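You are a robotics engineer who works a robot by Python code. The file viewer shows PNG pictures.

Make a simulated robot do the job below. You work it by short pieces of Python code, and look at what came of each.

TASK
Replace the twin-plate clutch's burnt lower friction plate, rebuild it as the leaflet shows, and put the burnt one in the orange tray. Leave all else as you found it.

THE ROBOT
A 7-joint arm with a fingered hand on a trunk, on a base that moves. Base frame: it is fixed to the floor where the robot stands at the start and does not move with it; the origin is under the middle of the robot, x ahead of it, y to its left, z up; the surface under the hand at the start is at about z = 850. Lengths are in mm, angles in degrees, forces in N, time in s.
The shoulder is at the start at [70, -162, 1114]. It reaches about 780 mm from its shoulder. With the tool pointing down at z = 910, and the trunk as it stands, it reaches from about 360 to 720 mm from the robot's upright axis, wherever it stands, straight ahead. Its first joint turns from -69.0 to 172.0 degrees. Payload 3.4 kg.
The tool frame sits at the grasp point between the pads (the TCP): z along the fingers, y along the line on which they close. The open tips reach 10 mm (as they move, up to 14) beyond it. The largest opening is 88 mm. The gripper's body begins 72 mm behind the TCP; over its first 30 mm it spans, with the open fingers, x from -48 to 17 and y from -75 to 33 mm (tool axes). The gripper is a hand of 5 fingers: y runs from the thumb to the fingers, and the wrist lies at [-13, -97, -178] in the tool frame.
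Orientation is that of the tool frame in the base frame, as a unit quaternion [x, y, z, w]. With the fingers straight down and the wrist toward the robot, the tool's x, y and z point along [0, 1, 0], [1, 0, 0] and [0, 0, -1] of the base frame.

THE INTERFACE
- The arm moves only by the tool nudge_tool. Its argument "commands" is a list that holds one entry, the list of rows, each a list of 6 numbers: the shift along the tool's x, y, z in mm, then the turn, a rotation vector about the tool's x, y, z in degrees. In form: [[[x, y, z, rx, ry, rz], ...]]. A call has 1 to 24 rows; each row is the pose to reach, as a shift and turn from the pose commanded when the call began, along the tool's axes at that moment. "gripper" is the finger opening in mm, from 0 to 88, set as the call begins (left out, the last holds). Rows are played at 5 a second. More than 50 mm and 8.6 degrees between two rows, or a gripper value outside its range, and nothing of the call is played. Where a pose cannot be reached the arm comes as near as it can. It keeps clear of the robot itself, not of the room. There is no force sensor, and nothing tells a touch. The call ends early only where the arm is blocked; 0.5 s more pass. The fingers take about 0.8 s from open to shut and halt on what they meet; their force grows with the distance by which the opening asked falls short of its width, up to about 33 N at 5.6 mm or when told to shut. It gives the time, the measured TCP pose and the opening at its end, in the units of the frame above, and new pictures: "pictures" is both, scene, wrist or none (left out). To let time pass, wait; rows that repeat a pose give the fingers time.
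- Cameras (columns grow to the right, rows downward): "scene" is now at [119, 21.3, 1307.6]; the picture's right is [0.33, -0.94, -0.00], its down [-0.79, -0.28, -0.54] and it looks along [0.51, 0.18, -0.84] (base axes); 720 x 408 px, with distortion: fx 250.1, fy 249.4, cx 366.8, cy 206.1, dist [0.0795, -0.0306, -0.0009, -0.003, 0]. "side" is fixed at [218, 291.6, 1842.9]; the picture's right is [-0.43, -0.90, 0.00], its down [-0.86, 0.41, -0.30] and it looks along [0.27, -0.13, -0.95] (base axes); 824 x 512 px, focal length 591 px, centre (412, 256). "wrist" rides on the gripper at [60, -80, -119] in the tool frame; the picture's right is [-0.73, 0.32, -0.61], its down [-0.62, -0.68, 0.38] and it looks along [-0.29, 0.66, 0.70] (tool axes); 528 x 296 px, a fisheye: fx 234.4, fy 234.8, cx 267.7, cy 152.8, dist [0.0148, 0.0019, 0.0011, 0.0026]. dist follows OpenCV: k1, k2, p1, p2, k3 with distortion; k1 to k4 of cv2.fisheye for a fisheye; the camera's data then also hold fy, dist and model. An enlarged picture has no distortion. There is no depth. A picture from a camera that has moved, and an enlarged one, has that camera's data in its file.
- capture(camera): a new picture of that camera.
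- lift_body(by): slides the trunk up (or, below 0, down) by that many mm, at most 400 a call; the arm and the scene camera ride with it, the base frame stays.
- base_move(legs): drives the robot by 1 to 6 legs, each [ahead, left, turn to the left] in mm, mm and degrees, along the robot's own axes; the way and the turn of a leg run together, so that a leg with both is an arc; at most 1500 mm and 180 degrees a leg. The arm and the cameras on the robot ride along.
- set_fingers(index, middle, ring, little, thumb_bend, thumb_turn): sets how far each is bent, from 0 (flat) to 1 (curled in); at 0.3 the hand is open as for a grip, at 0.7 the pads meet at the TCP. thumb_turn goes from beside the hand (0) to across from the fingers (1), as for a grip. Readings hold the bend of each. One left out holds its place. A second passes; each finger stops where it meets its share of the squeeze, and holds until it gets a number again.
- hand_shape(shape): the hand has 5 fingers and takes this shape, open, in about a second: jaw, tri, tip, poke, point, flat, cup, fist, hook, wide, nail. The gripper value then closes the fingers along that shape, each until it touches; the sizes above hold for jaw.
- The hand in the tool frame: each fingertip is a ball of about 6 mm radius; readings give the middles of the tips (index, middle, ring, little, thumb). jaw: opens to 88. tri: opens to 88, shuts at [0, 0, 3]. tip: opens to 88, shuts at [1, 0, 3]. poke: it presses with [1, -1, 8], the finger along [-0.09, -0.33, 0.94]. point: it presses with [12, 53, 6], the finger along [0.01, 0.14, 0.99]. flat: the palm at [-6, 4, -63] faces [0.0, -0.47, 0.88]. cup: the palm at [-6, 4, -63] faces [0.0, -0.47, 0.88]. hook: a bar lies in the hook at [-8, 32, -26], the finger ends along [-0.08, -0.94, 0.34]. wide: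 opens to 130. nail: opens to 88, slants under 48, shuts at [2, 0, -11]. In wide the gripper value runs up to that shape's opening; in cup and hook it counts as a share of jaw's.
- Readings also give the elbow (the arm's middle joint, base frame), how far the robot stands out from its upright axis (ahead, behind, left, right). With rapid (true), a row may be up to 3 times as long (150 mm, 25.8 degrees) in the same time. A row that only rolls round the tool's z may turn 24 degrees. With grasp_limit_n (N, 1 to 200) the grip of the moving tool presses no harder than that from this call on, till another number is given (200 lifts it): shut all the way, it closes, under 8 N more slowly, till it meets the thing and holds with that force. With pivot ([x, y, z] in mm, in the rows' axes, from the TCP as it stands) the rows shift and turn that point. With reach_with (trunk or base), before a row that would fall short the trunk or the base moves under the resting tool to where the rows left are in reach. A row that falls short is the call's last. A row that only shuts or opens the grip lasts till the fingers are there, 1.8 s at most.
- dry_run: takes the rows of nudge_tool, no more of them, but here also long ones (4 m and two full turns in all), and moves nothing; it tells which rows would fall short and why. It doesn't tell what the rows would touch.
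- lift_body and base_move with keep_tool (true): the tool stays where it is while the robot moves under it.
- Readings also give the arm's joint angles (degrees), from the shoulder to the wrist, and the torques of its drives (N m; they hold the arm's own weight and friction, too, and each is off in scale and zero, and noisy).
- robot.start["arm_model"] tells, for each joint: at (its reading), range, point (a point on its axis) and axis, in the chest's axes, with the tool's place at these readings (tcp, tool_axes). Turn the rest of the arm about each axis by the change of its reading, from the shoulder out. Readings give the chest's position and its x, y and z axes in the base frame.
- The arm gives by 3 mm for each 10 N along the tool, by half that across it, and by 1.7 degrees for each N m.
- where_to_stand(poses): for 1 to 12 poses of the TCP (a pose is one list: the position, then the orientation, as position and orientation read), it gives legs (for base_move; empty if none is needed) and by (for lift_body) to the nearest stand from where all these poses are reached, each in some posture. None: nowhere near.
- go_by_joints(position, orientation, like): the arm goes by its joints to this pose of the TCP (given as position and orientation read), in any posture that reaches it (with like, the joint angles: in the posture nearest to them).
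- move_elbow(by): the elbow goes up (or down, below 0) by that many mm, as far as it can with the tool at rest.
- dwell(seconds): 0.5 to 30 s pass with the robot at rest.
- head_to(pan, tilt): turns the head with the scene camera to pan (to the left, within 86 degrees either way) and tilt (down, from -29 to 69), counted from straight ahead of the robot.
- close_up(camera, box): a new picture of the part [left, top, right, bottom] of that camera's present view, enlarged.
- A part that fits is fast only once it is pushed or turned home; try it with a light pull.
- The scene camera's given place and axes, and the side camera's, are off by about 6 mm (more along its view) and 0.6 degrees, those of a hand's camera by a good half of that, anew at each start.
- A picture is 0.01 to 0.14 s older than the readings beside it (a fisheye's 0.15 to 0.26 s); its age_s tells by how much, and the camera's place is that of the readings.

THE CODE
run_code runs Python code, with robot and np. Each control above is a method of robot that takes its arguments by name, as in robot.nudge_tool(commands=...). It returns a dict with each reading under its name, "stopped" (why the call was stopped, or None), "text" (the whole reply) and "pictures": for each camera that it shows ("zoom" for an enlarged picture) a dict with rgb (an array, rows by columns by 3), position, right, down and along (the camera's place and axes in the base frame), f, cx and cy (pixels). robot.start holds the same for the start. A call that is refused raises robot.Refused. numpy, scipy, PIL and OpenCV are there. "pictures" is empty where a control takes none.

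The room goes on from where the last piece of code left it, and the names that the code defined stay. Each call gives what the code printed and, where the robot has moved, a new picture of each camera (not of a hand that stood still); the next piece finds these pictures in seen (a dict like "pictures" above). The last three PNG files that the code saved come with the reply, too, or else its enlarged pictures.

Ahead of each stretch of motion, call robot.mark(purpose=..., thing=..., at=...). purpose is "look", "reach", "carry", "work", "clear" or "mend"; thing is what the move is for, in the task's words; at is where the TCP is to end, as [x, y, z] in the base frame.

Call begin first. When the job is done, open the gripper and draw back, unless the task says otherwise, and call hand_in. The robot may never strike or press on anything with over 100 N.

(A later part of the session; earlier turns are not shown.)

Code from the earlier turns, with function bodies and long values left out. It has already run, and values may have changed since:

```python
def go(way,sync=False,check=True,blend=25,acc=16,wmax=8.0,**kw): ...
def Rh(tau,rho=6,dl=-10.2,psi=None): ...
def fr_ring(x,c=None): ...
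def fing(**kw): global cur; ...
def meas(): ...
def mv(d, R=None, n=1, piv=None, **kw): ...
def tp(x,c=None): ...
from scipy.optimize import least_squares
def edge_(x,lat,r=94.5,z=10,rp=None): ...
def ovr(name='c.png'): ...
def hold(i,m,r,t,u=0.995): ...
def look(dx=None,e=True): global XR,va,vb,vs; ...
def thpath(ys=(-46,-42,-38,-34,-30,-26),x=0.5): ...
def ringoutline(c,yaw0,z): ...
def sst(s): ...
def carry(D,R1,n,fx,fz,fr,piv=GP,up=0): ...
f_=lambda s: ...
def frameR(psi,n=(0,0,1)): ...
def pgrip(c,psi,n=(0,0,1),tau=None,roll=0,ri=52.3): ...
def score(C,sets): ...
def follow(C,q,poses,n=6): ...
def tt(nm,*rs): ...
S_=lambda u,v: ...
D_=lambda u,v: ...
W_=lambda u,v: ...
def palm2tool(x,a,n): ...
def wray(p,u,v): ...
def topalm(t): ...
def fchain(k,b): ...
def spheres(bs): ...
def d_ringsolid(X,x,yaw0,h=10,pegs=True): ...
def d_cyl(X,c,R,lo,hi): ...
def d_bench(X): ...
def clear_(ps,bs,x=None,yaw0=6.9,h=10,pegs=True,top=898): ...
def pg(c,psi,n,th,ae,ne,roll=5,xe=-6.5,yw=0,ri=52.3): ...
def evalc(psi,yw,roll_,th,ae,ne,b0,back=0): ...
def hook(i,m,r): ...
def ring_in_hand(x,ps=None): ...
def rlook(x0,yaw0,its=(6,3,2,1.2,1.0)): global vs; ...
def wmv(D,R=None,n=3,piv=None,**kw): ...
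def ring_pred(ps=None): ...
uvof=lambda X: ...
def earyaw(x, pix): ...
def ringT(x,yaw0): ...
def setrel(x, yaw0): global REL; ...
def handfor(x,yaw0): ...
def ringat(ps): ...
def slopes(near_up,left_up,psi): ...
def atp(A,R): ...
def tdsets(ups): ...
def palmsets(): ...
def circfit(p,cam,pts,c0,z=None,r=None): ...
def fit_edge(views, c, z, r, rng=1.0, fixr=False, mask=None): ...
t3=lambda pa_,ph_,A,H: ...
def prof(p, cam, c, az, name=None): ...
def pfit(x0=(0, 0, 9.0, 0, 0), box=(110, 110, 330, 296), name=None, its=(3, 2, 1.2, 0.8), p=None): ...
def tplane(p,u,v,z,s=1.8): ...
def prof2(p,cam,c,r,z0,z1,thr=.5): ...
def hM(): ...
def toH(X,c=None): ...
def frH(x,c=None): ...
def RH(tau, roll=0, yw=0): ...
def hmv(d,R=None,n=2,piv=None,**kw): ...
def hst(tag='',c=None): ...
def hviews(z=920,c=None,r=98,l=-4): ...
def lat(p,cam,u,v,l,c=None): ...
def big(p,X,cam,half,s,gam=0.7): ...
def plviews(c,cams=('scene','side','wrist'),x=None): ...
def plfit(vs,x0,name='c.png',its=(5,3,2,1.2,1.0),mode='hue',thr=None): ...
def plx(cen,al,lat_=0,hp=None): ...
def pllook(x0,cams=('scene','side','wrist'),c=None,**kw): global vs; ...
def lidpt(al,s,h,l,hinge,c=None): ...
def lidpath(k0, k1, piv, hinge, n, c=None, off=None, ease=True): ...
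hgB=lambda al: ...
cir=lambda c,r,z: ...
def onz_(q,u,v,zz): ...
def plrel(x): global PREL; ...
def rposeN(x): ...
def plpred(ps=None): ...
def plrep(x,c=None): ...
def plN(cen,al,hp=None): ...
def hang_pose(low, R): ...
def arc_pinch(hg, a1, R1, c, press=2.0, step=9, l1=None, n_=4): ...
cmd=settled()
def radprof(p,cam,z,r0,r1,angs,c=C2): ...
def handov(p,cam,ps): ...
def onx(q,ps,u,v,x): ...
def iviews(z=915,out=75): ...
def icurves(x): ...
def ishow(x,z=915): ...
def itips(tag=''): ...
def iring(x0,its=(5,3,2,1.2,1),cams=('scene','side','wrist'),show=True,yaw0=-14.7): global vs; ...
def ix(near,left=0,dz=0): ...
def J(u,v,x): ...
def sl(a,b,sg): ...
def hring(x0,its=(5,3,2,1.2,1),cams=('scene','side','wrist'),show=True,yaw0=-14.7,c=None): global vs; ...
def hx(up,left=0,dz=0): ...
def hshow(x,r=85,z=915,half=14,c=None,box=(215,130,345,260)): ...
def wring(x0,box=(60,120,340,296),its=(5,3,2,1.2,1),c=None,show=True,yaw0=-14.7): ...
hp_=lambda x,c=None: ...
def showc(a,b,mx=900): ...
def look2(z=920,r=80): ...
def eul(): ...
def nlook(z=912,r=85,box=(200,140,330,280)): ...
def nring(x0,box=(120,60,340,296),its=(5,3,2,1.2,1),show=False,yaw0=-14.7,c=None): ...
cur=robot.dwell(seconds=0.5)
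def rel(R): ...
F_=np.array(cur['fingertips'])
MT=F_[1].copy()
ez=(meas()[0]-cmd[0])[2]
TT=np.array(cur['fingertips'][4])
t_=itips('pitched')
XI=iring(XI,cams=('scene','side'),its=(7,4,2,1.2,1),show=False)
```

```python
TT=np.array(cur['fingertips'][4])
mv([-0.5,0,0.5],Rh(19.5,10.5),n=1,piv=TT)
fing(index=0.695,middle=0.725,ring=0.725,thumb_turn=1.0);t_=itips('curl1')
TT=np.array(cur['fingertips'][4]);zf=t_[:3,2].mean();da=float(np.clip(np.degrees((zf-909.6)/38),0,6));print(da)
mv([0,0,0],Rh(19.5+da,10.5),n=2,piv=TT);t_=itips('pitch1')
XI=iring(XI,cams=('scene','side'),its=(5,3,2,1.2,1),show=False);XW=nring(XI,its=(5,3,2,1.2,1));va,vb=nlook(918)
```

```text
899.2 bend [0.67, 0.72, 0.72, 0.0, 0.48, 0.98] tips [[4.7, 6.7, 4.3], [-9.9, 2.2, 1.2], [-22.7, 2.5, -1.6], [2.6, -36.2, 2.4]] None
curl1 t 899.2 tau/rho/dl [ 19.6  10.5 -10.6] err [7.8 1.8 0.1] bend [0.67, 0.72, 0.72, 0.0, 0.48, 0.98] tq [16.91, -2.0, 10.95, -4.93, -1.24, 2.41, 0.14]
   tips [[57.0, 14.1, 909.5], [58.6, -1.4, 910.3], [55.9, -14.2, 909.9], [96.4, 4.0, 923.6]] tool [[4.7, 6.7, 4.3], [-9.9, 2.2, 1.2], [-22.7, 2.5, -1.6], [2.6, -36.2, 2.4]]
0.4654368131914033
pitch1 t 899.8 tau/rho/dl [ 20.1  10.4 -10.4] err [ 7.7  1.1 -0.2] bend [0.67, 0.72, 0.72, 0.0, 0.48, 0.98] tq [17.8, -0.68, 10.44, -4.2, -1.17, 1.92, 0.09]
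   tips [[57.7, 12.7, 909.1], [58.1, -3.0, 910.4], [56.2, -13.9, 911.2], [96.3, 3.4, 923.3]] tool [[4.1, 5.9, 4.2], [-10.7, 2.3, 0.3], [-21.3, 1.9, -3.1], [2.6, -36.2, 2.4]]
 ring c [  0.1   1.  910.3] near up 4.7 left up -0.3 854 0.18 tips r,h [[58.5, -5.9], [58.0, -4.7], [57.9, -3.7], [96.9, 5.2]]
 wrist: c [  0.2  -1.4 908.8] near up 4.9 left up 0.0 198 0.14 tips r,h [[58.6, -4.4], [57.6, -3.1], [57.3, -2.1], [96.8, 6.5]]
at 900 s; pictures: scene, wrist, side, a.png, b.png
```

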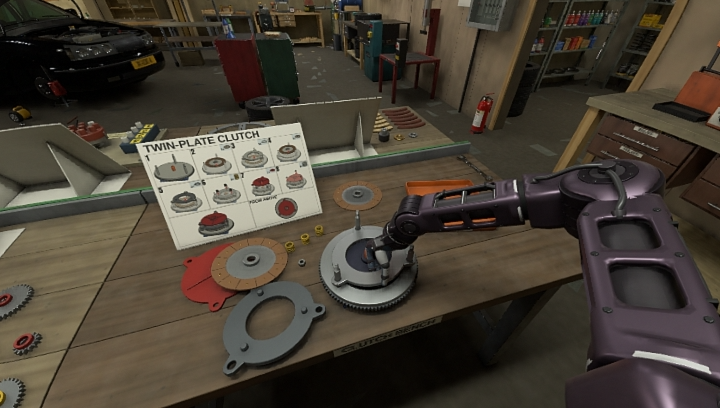

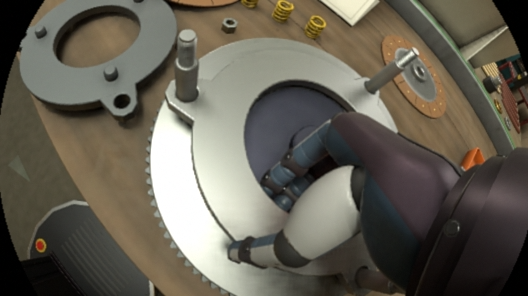

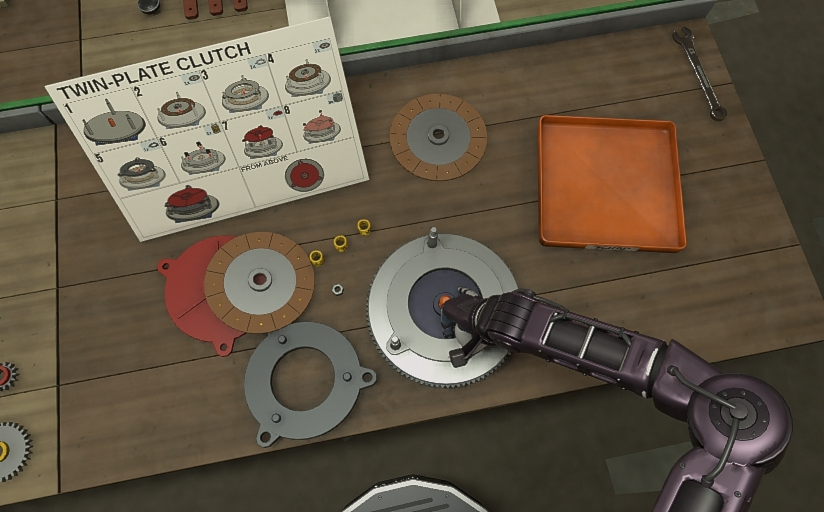

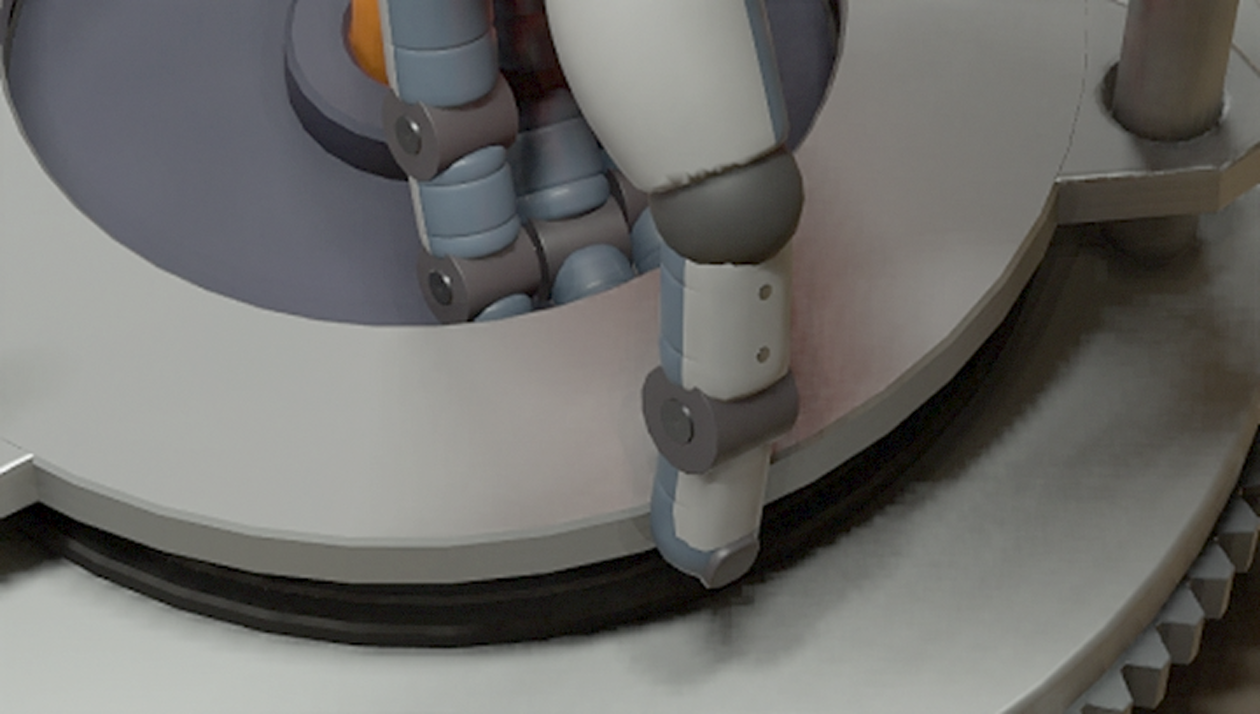

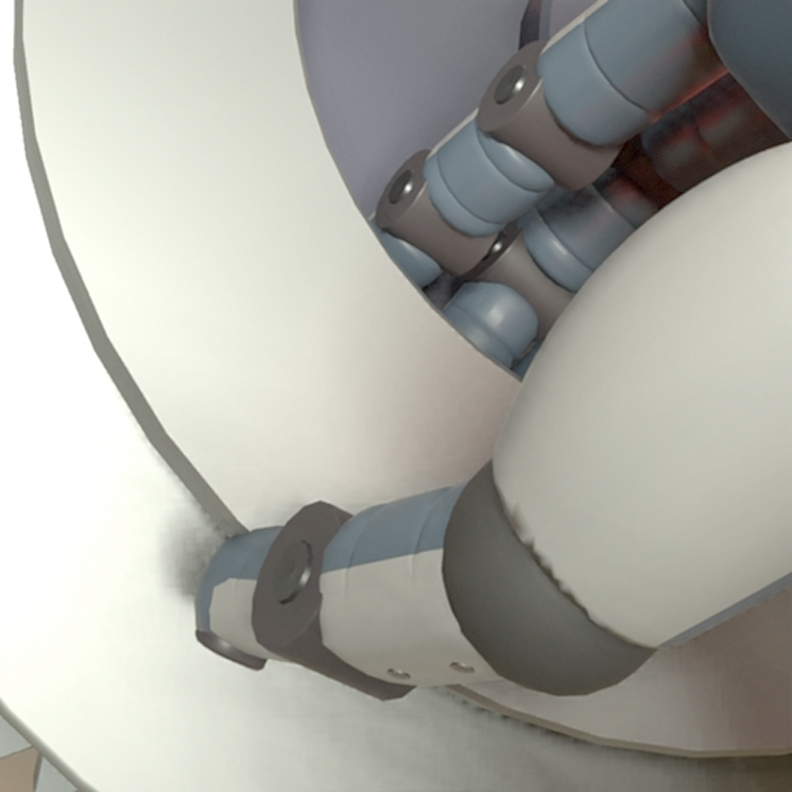

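```python
TT=np.array(cur['fingertips'][4])
mv([0,0,1.0],Rh(27.5,10.5),n=3,piv=TT);t_=itips('pitch2')
fing(index=0.735,middle=0.755,ring=0.755,thumb_turn=1.0);t_=itips('curl2')
XI=iring(XI,cams=('scene','side'),its=(5,3,2,1.2,1),show=False);XW=nring(XI,its=(5,3,2,1.2,1));va,vb=nlook(918)
```

```text
pitch2 t 900.9 tau/rho/dl [ 27.1  10.6 -10.5] err [10.6 -0.3  3.7] bend [0.62, 0.7, 0.71, 0.0, 0.5, 0.98] tq [14.86, -2.76, 8.56, -4.53, -1.15, 2.37, 0.03]
   tips [[59.0, 15.1, 906.6], [59.1, -3.3, 907.6], [58.3, -15.6, 907.1], [95.0, 4.4, 925.6]] tool [[6.9, 10.9, 5.4], [-10.6, 7.1, 1.2], [-22.7, 5.8, -1.0], [4.1, -31.0, 2.9]]
902.3 bend [0.71, 0.77, 0.75, 0.0, 0.64, 1.0] tips [[4.4, 5.3, 2.4], [-9.2, -5.1, -8.2], [-21.7, -3.1, -6.2], [1.7, -1.0, -2.6]] None
curl2 t 902.3 tau/rho/dl [ 27.2  10.4 -10.2] err [ 1.  -0.2  3.1] bend [0.71, 0.77, 0.75, 0.0, 0.64, 1.0] tq [10.67, -0.7, 4.38, -0.11, 0.22, 0.1, 0.1]
   tips [[52.9, 11.2, 910.3], [56.3, -5.7, 920.7], [54.5, -17.1, 915.1], [56.0, 6.6, 916.7]] tool [[4.4, 5.3, 2.4], [-9.2, -5.1, -8.2], [-21.7, -3.1, -6.2], [1.7, -1.0, -2.6]]
 ring c [  0.2   1.  902.3] near up 0.3 left up -0.3 810 0.14 tips r,h [[53.7, 7.8], [56.6, 18.1], [57.3, 12.5], [56.2, 14.2]]
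 wrist: c [  0.6  -0.3 901.9] near up -0.2 left up 0.2 214 0.12 tips r,h [[53.2, 8.4], [55.5, 18.9], [56.0, 13.3], [55.5, 14.8]]
at 902 s; pictures: scene, wrist, side, a.png, b.png
```

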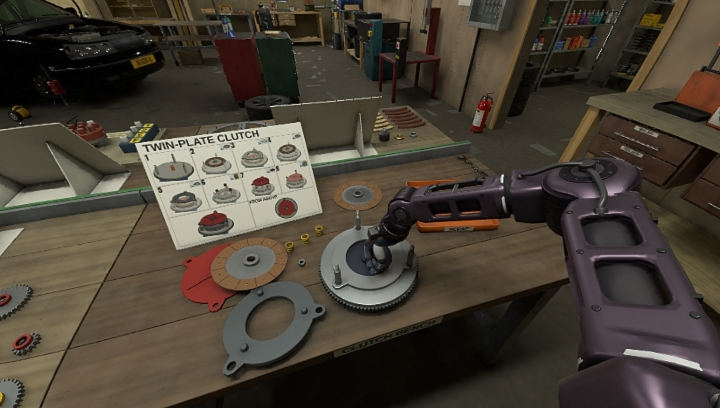

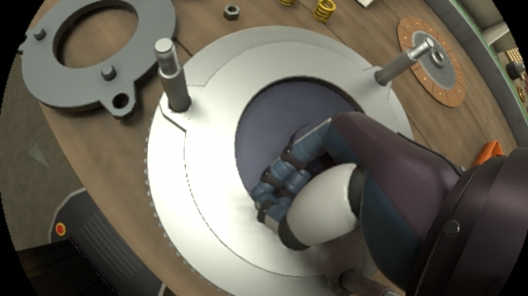

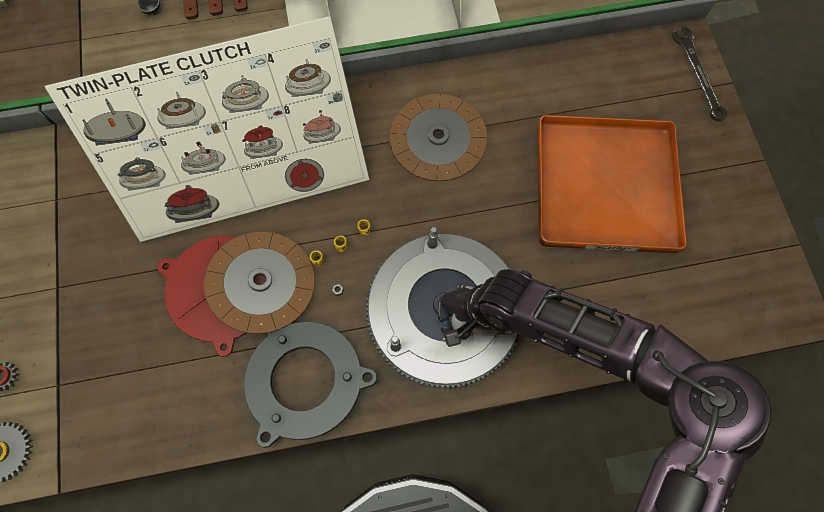

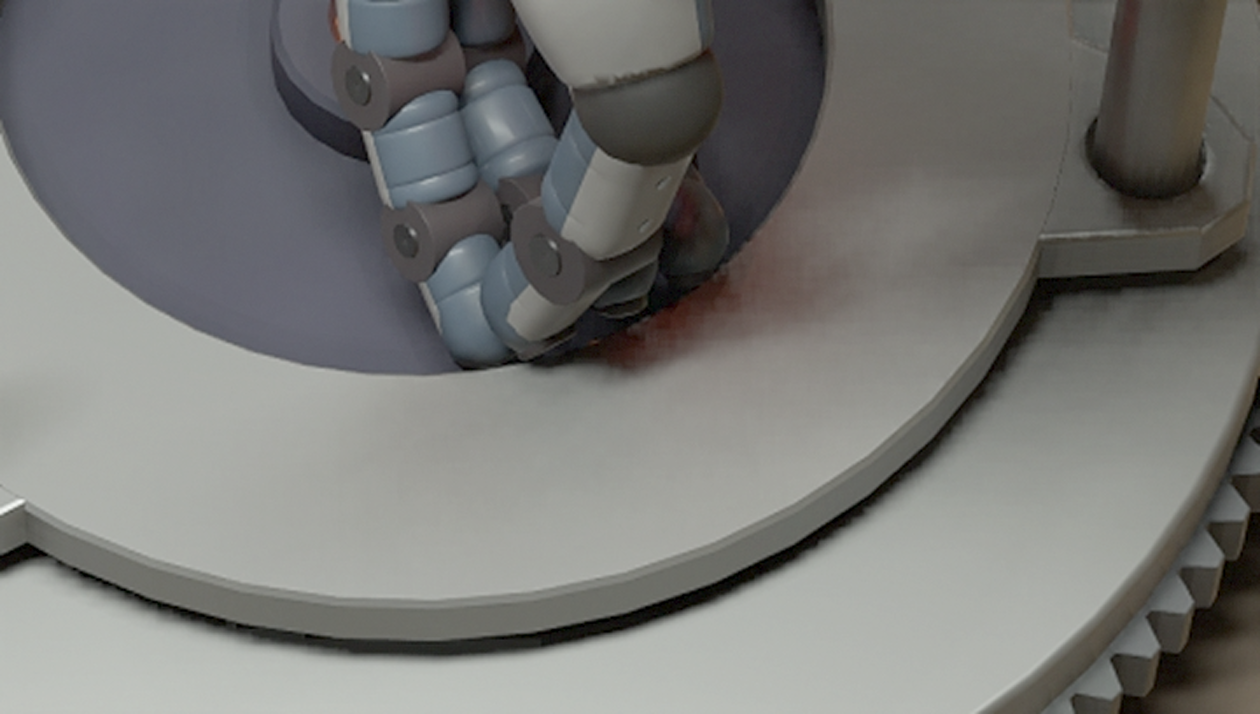

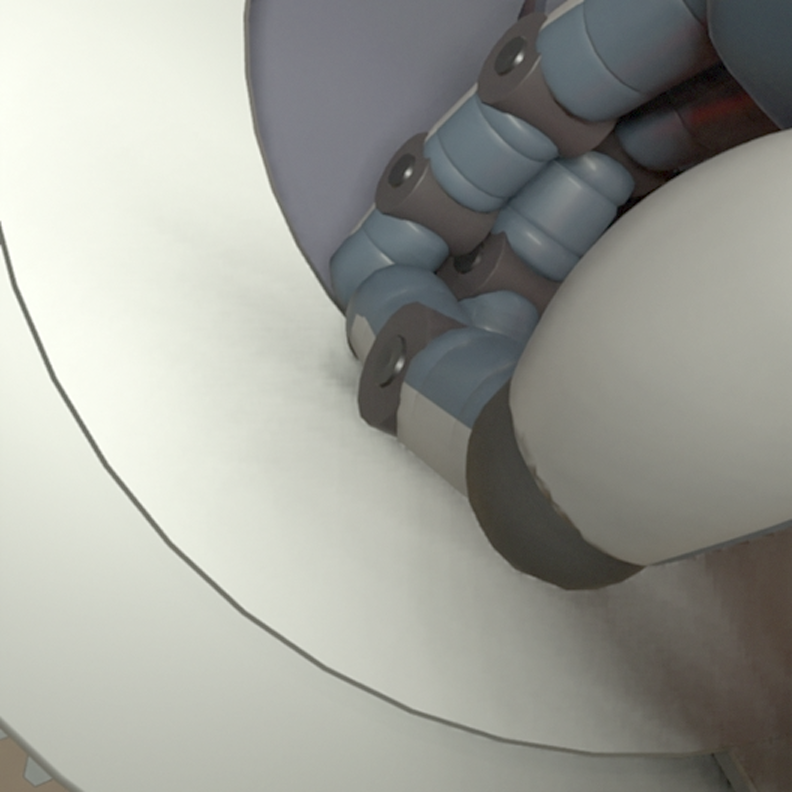

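```python
robot.mark(purpose='mend',thing='intermediate ring: pinch its near side again',at=[float(x) for x in fr_ring([69,0,911])])
R_=Rh(4,6);MT=np.array([-8.9,15.7,4.3])
ok=go([(fr_ring([48,0,915.5])-R_@MT,R_,6)],acc=6,grasp_limit_n=20)
fing(index=0.575,middle=0.615,ring=0.62,little=0.0,thumb_bend=0.43,thumb_turn=1.0)
t_=itips('open');F_=np.array(cur['fingertips']);MT=F_[1].copy()
print(rel(Rh(-5,5)),rel(Rh(-5,8)))
mv([50.5-t_[1,0],-t_[1,1],911.5-t_[1,2]],Rh(-5.0,6.0),n=3,piv=MT);t_=itips('near')
XI=iring(ix(0),cams=('scene','side'),its=(5,3,2,1.2,1),show=False);va,vb=nlook()
```

```text
t 904.4 tcp [330.51 165.03 922.32] yaw 2.1 tilt [-3.    6.62] err [-0.39  0.85  0.74] (end [-2.09  1.43  0.02] ) gap 0.0 q [95.6, 57.9, -121.5, 117.9, 47.9, -40.5, 68.2] tq [9.15, -1.36, 5.28, -0.08, -0.07, 0.29, -0.07]
905.4 bend [0.57, 0.61, 0.62, 0.0, 0.43, 0.99] tips [[4.6, 20.4, 3.3], [-9.4, 16.2, 4.0], [-23.0, 14.8, 0.6], [0.2, -37.4, 3.3]] None
open t 905.4 tau/rho/dl [  4.    6.  -10.1] err [1.9 1.4 2.4] bend [0.57, 0.61, 0.62, 0.0, 0.43, 0.99] tq [9.52, -1.43, 5.4, 0.31, -0.17, 0.24, -0.01]
   tips [[47.5, 15.4, 920.2], [49.4, 1.0, 918.1], [48.2, -12.9, 920.0], [103.6, 1.0, 922.5]] tool [[4.6, 20.4, 3.3], [-9.4, 16.2, 4.0], [-23.0, 14.8, 0.6], [0.2, -37.4, 3.3]]
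[[-1.5, 14.4, 2.1], [-0.8, -13.9, 2.3], [54.3, -0.1, -4.1]] [[-1.4, 14.3, 2.8], [-0.9, -14.0, 1.6], [54.3, -0.1, -4.1]]
near t 906.3 tau/rho/dl [ -5.2   6.  -10.1] err [ 1.1 -0.2  1.2] bend [0.57, 0.61, 0.62, 0.0, 0.42, 0.99] tq [8.5, 0.05, 5.43, 0.99, -0.28, 0.28, 0.03]
   tips [[48.1, 12.7, 912.8], [49.6, -1.6, 910.4], [48.8, -15.6, 912.4], [103.9, -1.6, 906.2]] tool [[4.6, 20.4, 3.3], [-9.4, 16.2, 4.0], [-23.0, 14.8, 0.6], [0.2, -37.4, 3.3]]
 ring c [  0.2   0.9 902.1] near up 0.4 left up -0.3 760 0.14 tips r,h [[49.5, 10.4], [49.6, 8.0], [51.4, 9.9], [103.8, 3.4]]
at 906 s; pictures: scene, wrist, side, a.png, b.png
```

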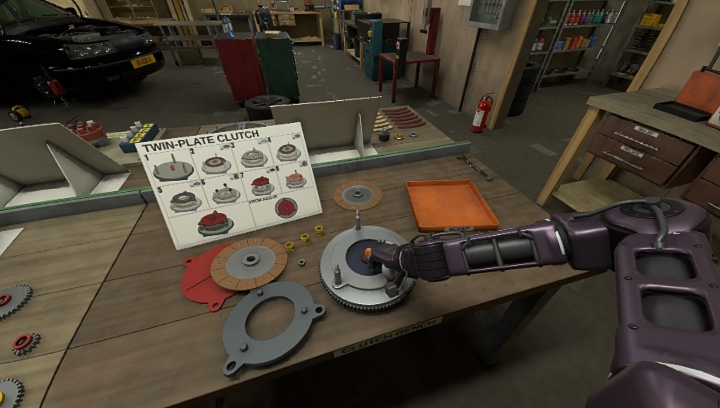

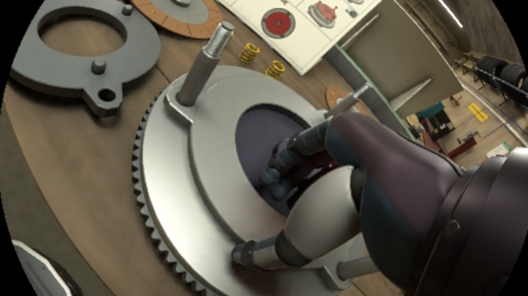

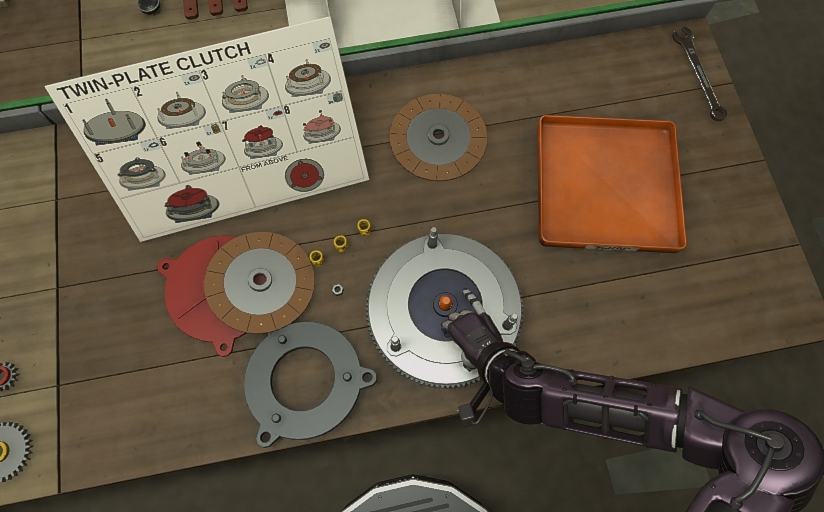

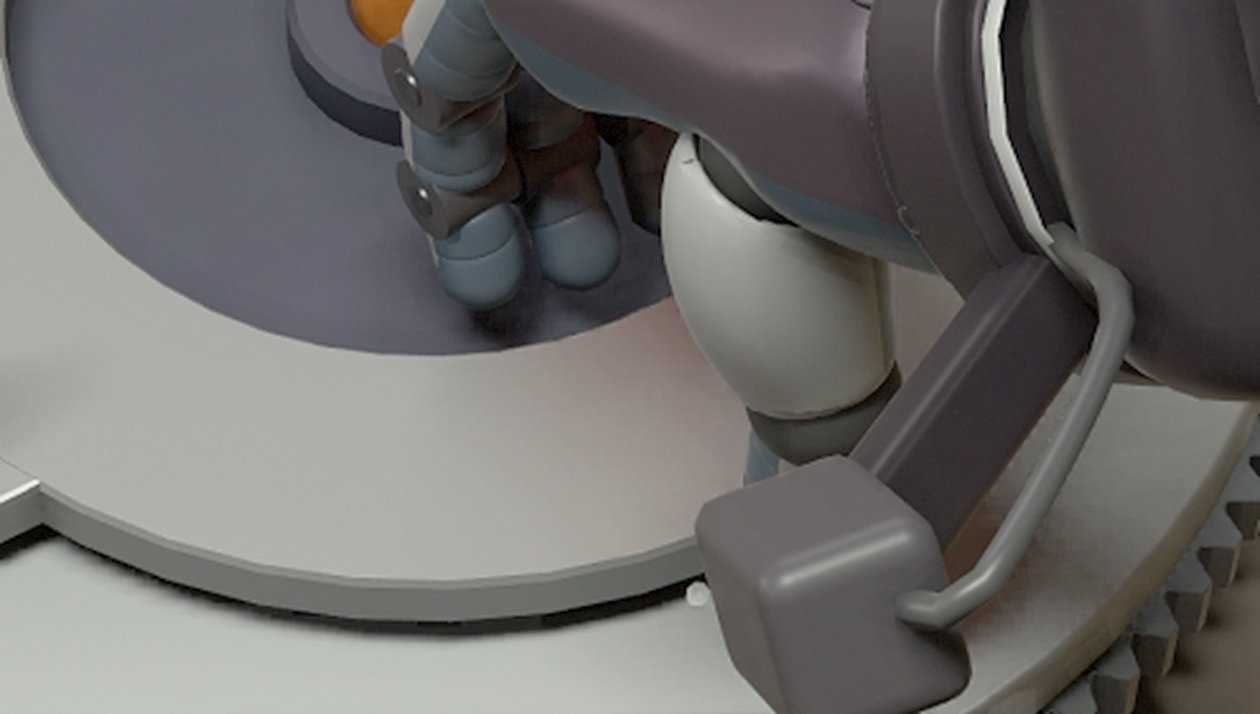

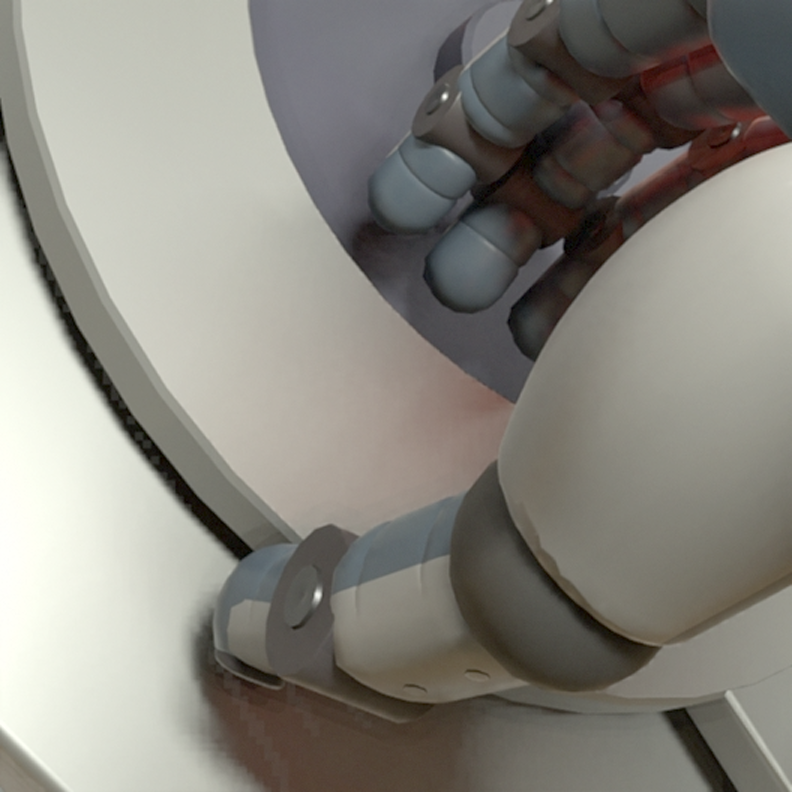

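```python
mv([(51.5-t_[1,0])*.7,-t_[1,1]*.5,905.4-t_[1,2]],Rh(-4.2,5.5),n=2,piv=MT);t_=itips('down')
assert t_[1,2]<908.5 and t_[4,2]<906.5
mv([4,0,-0.7],n=2)
fing(thumb_bend=0.95,thumb_turn=1.0)
mv([5,0,-1],Rh(-4.5,5.0),n=2,piv=MT);t_=itips('pinch')
robot.mark(purpose='work',thing='intermediate ring: raise its near side and get the fingers under its inner edge',at=[float(x) for x in cmd[0]+[0,0,16]])
ez=(meas()[0]-cmd[0])[2]
mv([-1,0,ez+1.3],Rh(-4.5+2.4,5.0),n=4,piv=tp([-91,0,903.5]));t_=itips('half')
XI=iring(ix(2.2),cams=('scene','side'),its=(7,4,2,1.2,1),show=False);XW=nring(XI,its=(5,3,2,1.2,1));va,vb=nlook()
```

```text
down t 907.0 tau/rho/dl [ -4.2   5.4 -10.1] err [-0.1  0.3  2.6] bend [0.57, 0.61, 0.62, 0.0, 0.42, 0.99] tq [8.77, -0.57, 5.34, 0.44, -0.18, 0.06, 0.01]
   tips [[48.3, 14.1, 909.0], [49.8, -0.3, 906.8], [48.9, -14.2, 908.9], [104.1, -0.3, 903.5]] tool [[4.6, 20.4, 3.3], [-9.4, 16.2, 4.0], [-23.0, 14.8, 0.6], [0.2, -37.4, 3.3]]
909.3 bend [0.56, 0.6, 0.61, 0.0, 0.57, 1.0] tips [[6.1, 21.2, 3.7], [-10.5, 16.6, 3.1], [-22.9, 17.1, -0.2], [-1.3, -23.4, 2.8]] None
pinch t 910.2 tau/rho/dl [-4.7  5.  -9.9] err [-0.8 -0.7  2.5] bend [0.54, 0.58, 0.58, 0.0, 0.57, 1.0] tq [6.75, 0.35, 3.73, 1.65, 0.13, 0.13, -0.01]
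   tips [[54.5, 14.7, 905.9], [55.5, -1.7, 905.7], [53.4, -15.3, 907.0], [96.4, 0.8, 902.4]] tool [[5.8, 22.6, 4.8], [-10.1, 18.8, 3.5], [-23.8, 18.6, 1.2], [-0.7, -21.2, 3.7]]
half t 911.6 tau/rho/dl [ -2.2   4.9 -10.4] err [ 0.  -0.3  0.1] bend [0.55, 0.59, 0.6, 0.0, 0.56, 1.0] tq [12.05, -1.0, 7.89, 0.3, -0.74, 0.53, -0.04]
   tips [[55.2, 15.6, 914.6], [54.7, -3.4, 912.4], [54.3, -15.4, 916.1], [96.1, 0.9, 911.7]] tool [[6.3, 21.8, 3.6], [-12.5, 18.7, 4.2], [-24.1, 17.2, -0.5], [-0.7, -21.2, 3.7]]
 ring c [  0.1   1.3 905.9] near up 2.6 left up -0.5 763 0.17 tips r,h [[57.2, 6.4], [55.1, 4.0], [57.1, 7.7], [96.2, 1.5]]
 wrist: c [  2.9  -0.4 908. ] near up 3.5 left up 0.1 266 0.18 tips r,h [[53.8, 3.8], [51.1, 1.6], [53.2, 5.4], [92.3, -1.7]]
at 912 s; pictures: scene, wrist, side, a.png, b.png
```

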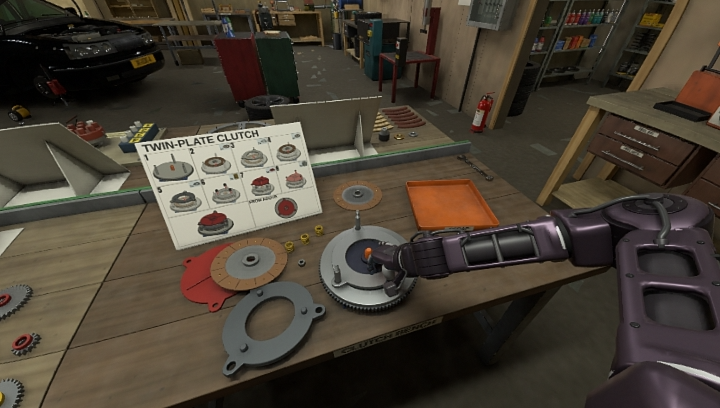

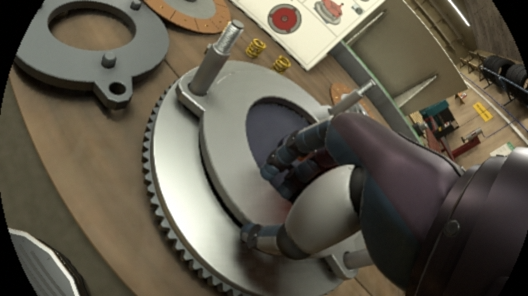

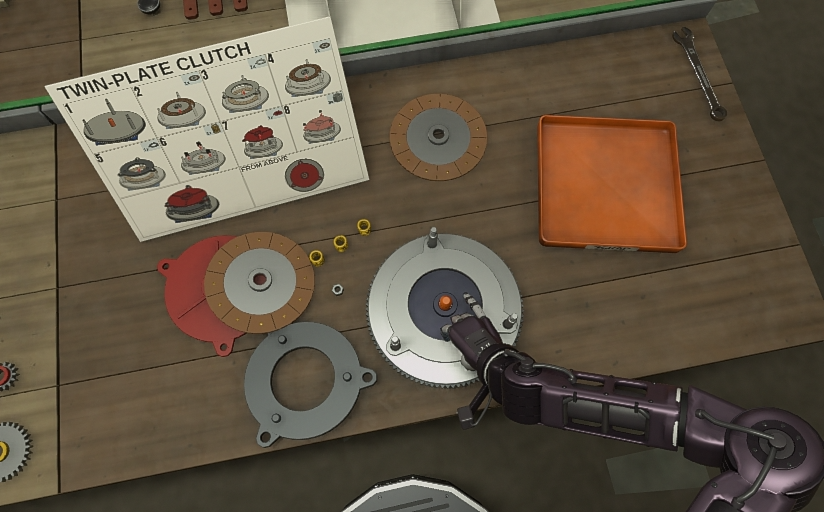

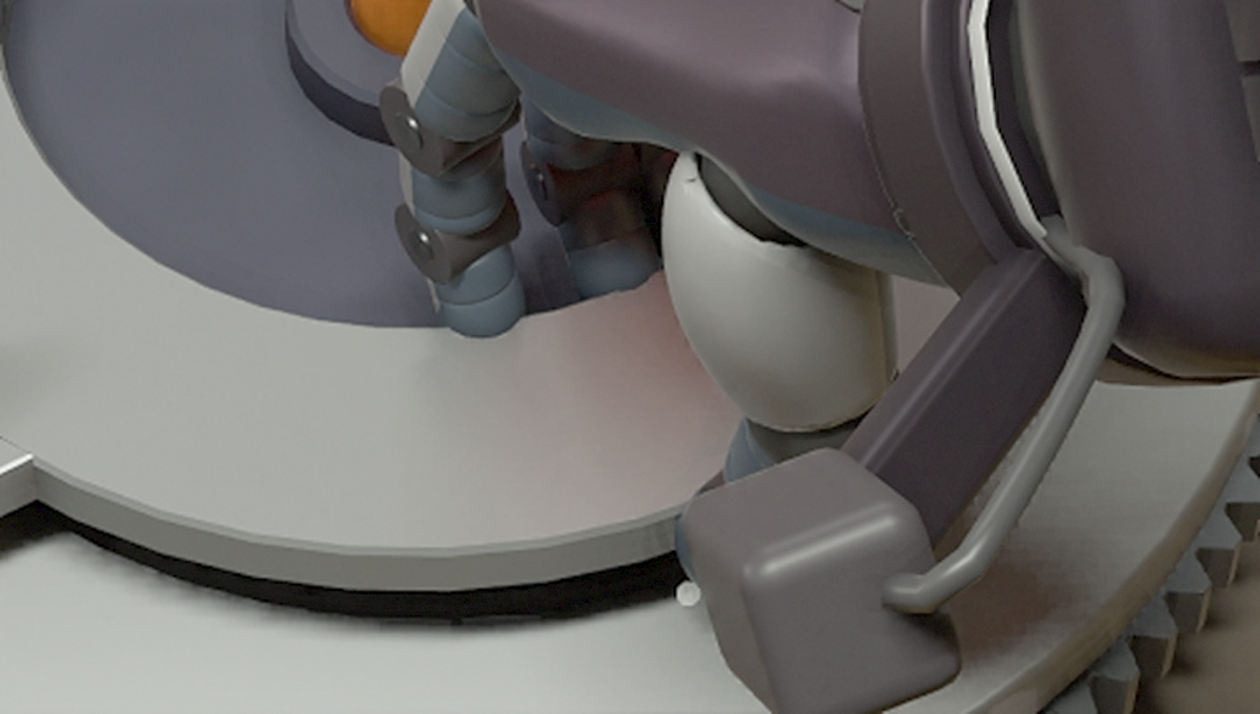

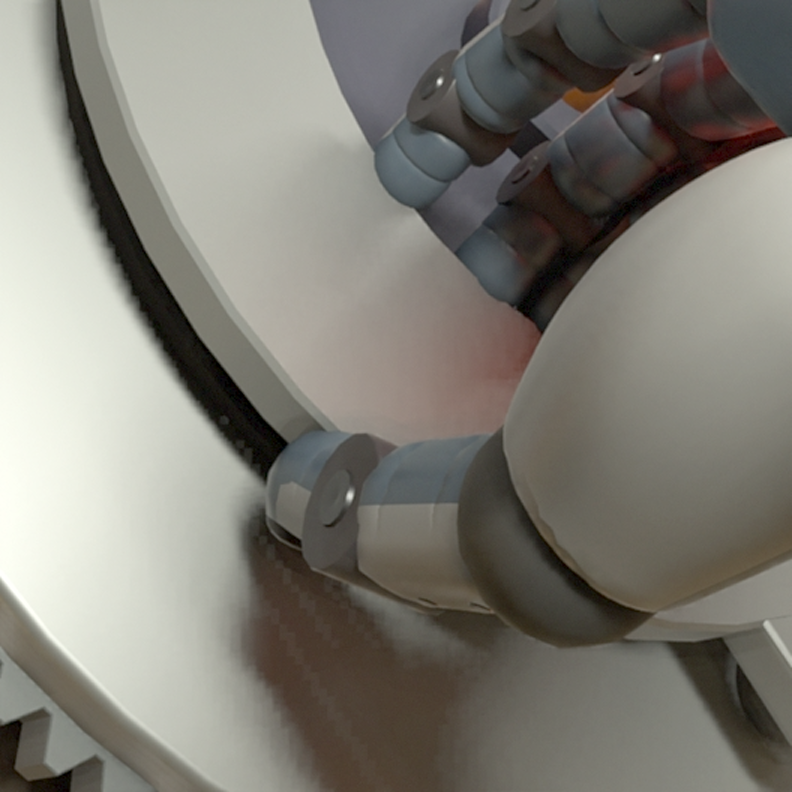

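```python
mv([0,0,0.4],Rh(-2.1+2.4,5.0),n=3,piv=tp([-91,0,903.5]));t_=itips('up')
XI=iring(ix(4.8),cams=('scene','side'),its=(7,4,2,1.2,1),show=False)
assert cur['bend'][4]<0.7
mv([-19.5,0,0],n=4);t_=itips('thumb holds')
assert cur['bend'][4]<0.7
TT=np.array(cur['fingertips'][4])
mv([-1.5,0,0],Rh(18.5,10.0),n=5,piv=TT);t_=itips('pitched')
XI=iring(XI,cams=('scene','side'),its=(7,4,2,1.2,1),show=False);XW=nring(XI,its=(5,3,2,1.2,1));va,vb=nlook(918)
```

```text
up t 912.5 tau/rho/dl [ -0.    5.  -10.2] err [ 0.3 -0.1 -1.2] bend [0.55, 0.59, 0.6, 0.0, 0.56, 1.0] tq [12.75, -0.73, 8.24, 0.7, -0.68, 0.5, -0.05]
   tips [[54.8, 15.7, 919.9], [54.5, -3.2, 917.6], [53.9, -15.3, 921.3], [97.8, 0.9, 918.6]] tool [[6.3, 21.8, 3.6], [-12.5, 18.7, 4.2], [-24.1, 17.2, -0.5], [-0.7, -23.2, 3.6]]
 ring c [  0.1   1.1 910. ] near up 4.4 left up -0.2 787 0.2 tips r,h [[57.2, 5.7], [55.0, 3.4], [57.0, 7.0], [98.1, 1.0]]
thumb holds t 913.8 tau/rho/dl [ 0.4  5.2 -9.9] err [10.8  1.6  1. ] bend [0.63, 0.62, 0.63, 0.0, 0.49, 1.0] tq [17.59, -1.95, 12.98, -5.48, -3.33, 0.47, -0.09]
   tips [[51.8, 14.8, 923.4], [49.9, -3.0, 921.1], [48.5, -13.0, 922.8], [97.4, 0.2, 921.4]] tool [[5.0, 15.4, 2.0], [-13.0, 14.2, 2.7], [-22.9, 13.9, 0.1], [-1.7, -32.0, 2.9]]
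pitched t 915.2 tau/rho/dl [ 18.4  10.2 -10. ] err [9.7 2.5 1.5] bend [0.63, 0.62, 0.63, 0.0, 0.45, 1.0] tq [17.33, -1.61, 10.6, -7.71, -2.58, 2.43, -0.25]
   tips [[50.5, 15.4, 910.8], [49.8, -2.1, 906.6], [48.7, -13.5, 906.8], [96.4, -1.3, 922.1]] tool [[5.0, 15.4, 2.0], [-13.0, 14.2, 2.7], [-24.1, 13.2, 0.1], [-3.6, -34.0, 2.8]]
 ring c [  0.2   1.  910.2] near up 4.4 left up -0.3 844 0.16 tips r,h [[52.3, -3.1], [49.3, -7.4], [50.3, -7.1], [96.9, 4.5]]
 wrist: c [  0.3  -0.9 909.1] near up 5.1 left up 0.1 201 0.17 tips r,h [[52.5, -2.8], [49.1, -7.0], [49.7, -6.6], [96.8, 4.3]]
at 915 s; pictures: scene, wrist, side, a.png, b.png
```

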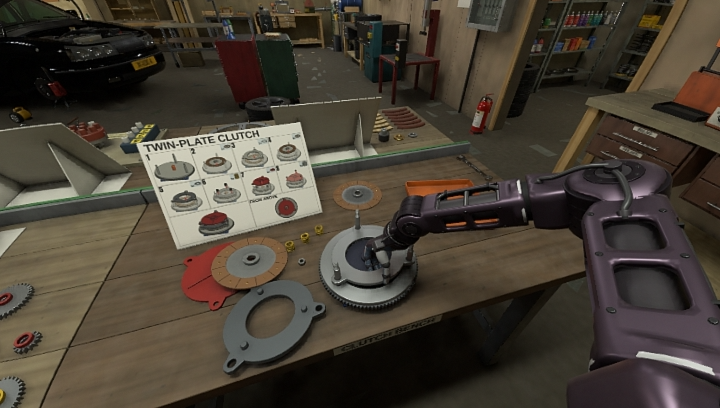

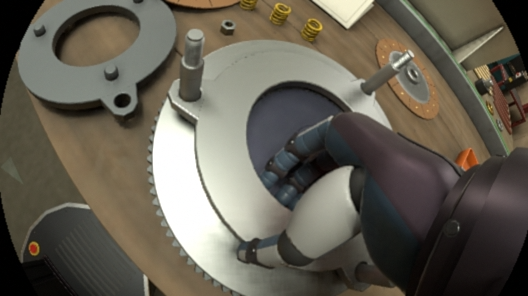

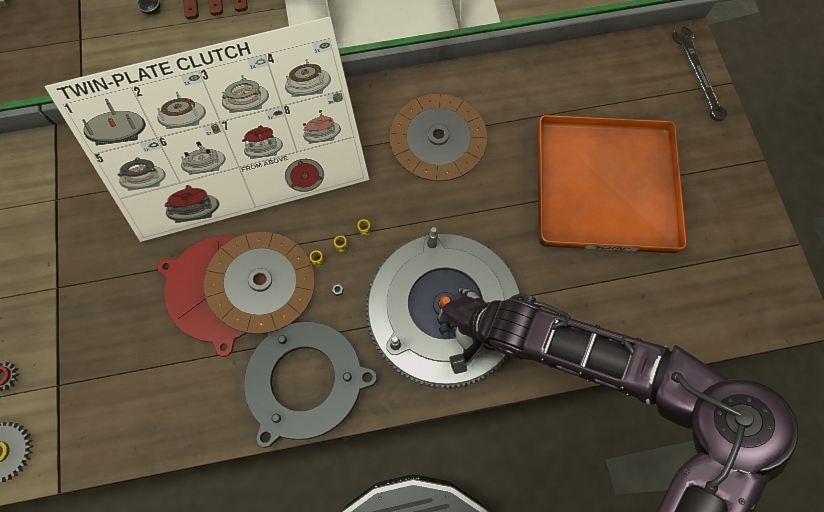

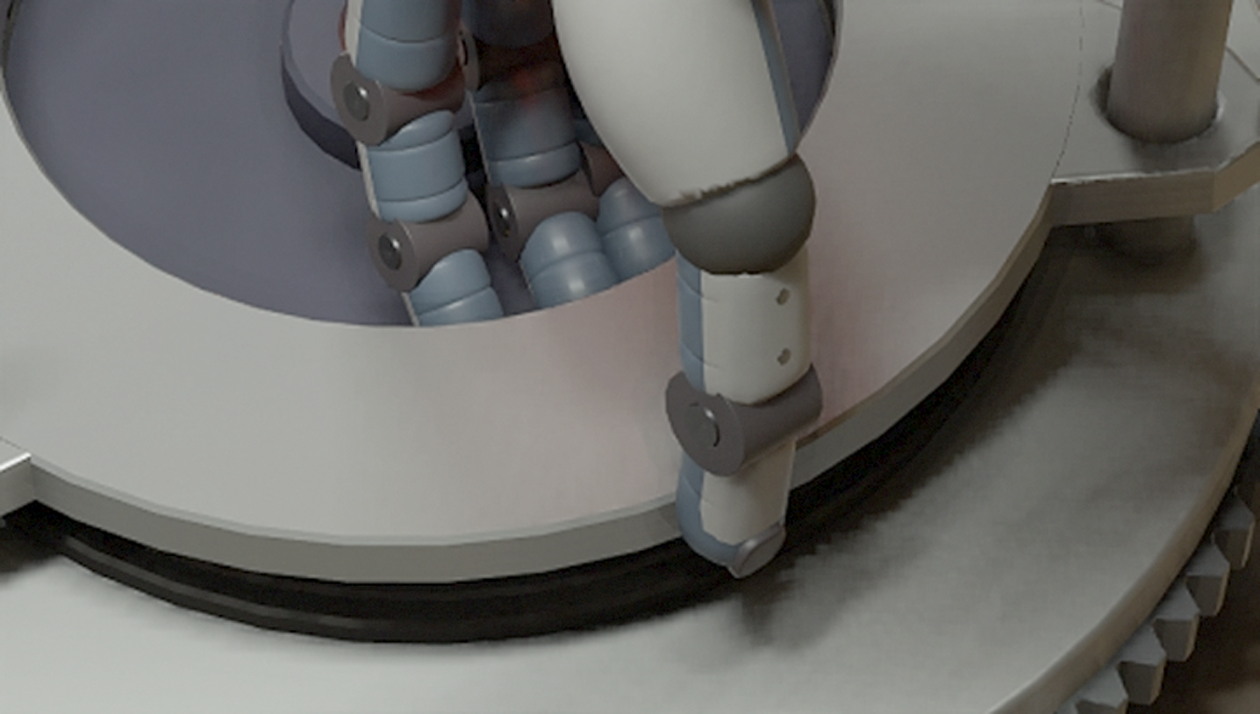

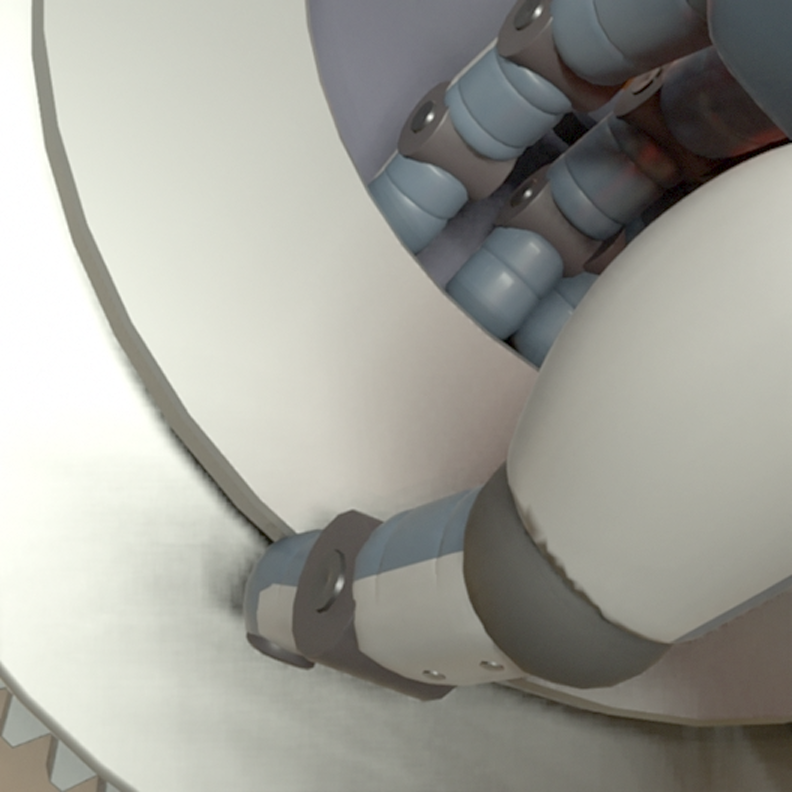

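```python
fing(index=0.67,middle=0.705,ring=0.70,thumb_turn=1.0);t_=itips('curl')
F_=np.array(cur['fingertips']);TT=F_[4].copy()
def fz(x): return t_[4,2]+((F_[:3]-TT)@Rh(*x).T)[:,2]
x_=least_squares(lambda x:np.r_[fz(x)-907.0,0.08*(x[1]-8)],[20,8]).x;print(x_,fz(x_))
x_[0]=min(x_[0],23.5)
mv([2,0,0],Rh(*x_),n=2,piv=TT);t_=itips('level')
XI=iring(XI,cams=('scene','side'),its=(5,3,2,1.2,1),show=False);XW=nring(XI,its=(5,3,2,1.2,1));va,vb=nlook(918)
```

```text
916.4 bend [0.65, 0.69, 0.7, 0.0, 0.44, 1.0] tips [[5.6, 10.0, 4.6], [-8.4, 5.5, 4.1], [-23.5, 5.5, 0.0], [-2.4, -35.4, 3.3]] None
curl t 916.4 tau/rho/dl [ 18.2  10.2 -10. ] err [8.2 2.2 1. ] bend [0.65, 0.69, 0.7, 0.0, 0.44, 1.0] tq [17.3, -0.9, 10.08, -5.88, -2.12, 2.02, -0.21]
   tips [[54.9, 15.3, 909.5], [57.5, 0.8, 908.2], [54.5, -14.5, 908.7], [96.5, -0.4, 921.7]] tool [[5.6, 10.0, 4.6], [-8.4, 5.5, 4.1], [-23.5, 5.5, 0.0], [-2.4, -35.4, 3.3]]
[20.79  8.37] [907.27 906.44 907.26]
level t 917.3 tau/rho/dl [20.7  8.5 -9.9] err [7.6 1.7 2.4] bend [0.65, 0.7, 0.7, 0.0, 0.46, 1.0] tq [16.08, -1.88, 9.18, -5.17, -1.9, 2.05, -0.06]
   tips [[56.0, 13.7, 908.8], [58.6, -0.2, 908.7], [55.5, -14.3, 908.8], [97.1, -0.5, 922.9]] tool [[4.5, 10.8, 4.2], [-8.8, 6.1, 3.1], [-22.9, 6.5, -0.1], [-2.1, -34.4, 3.4]]
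 ring c [ -0.1   1.  909.8] near up 4.4 left up -0.0 851 0.19 tips r,h [[57.3, -5.2], [58.4, -5.5], [57.4, -5.2], [97.9, 5.7]]
 wrist: c [ -0.3  -1.1 909. ] near up 4.4 left up 0.1 197 0.14 tips r,h [[57.1, -4.6], [57.9, -4.8], [56.7, -4.5], [97.4, 6.3]]
at 917 s; pictures: scene, wrist, side, a.png, b.png
```

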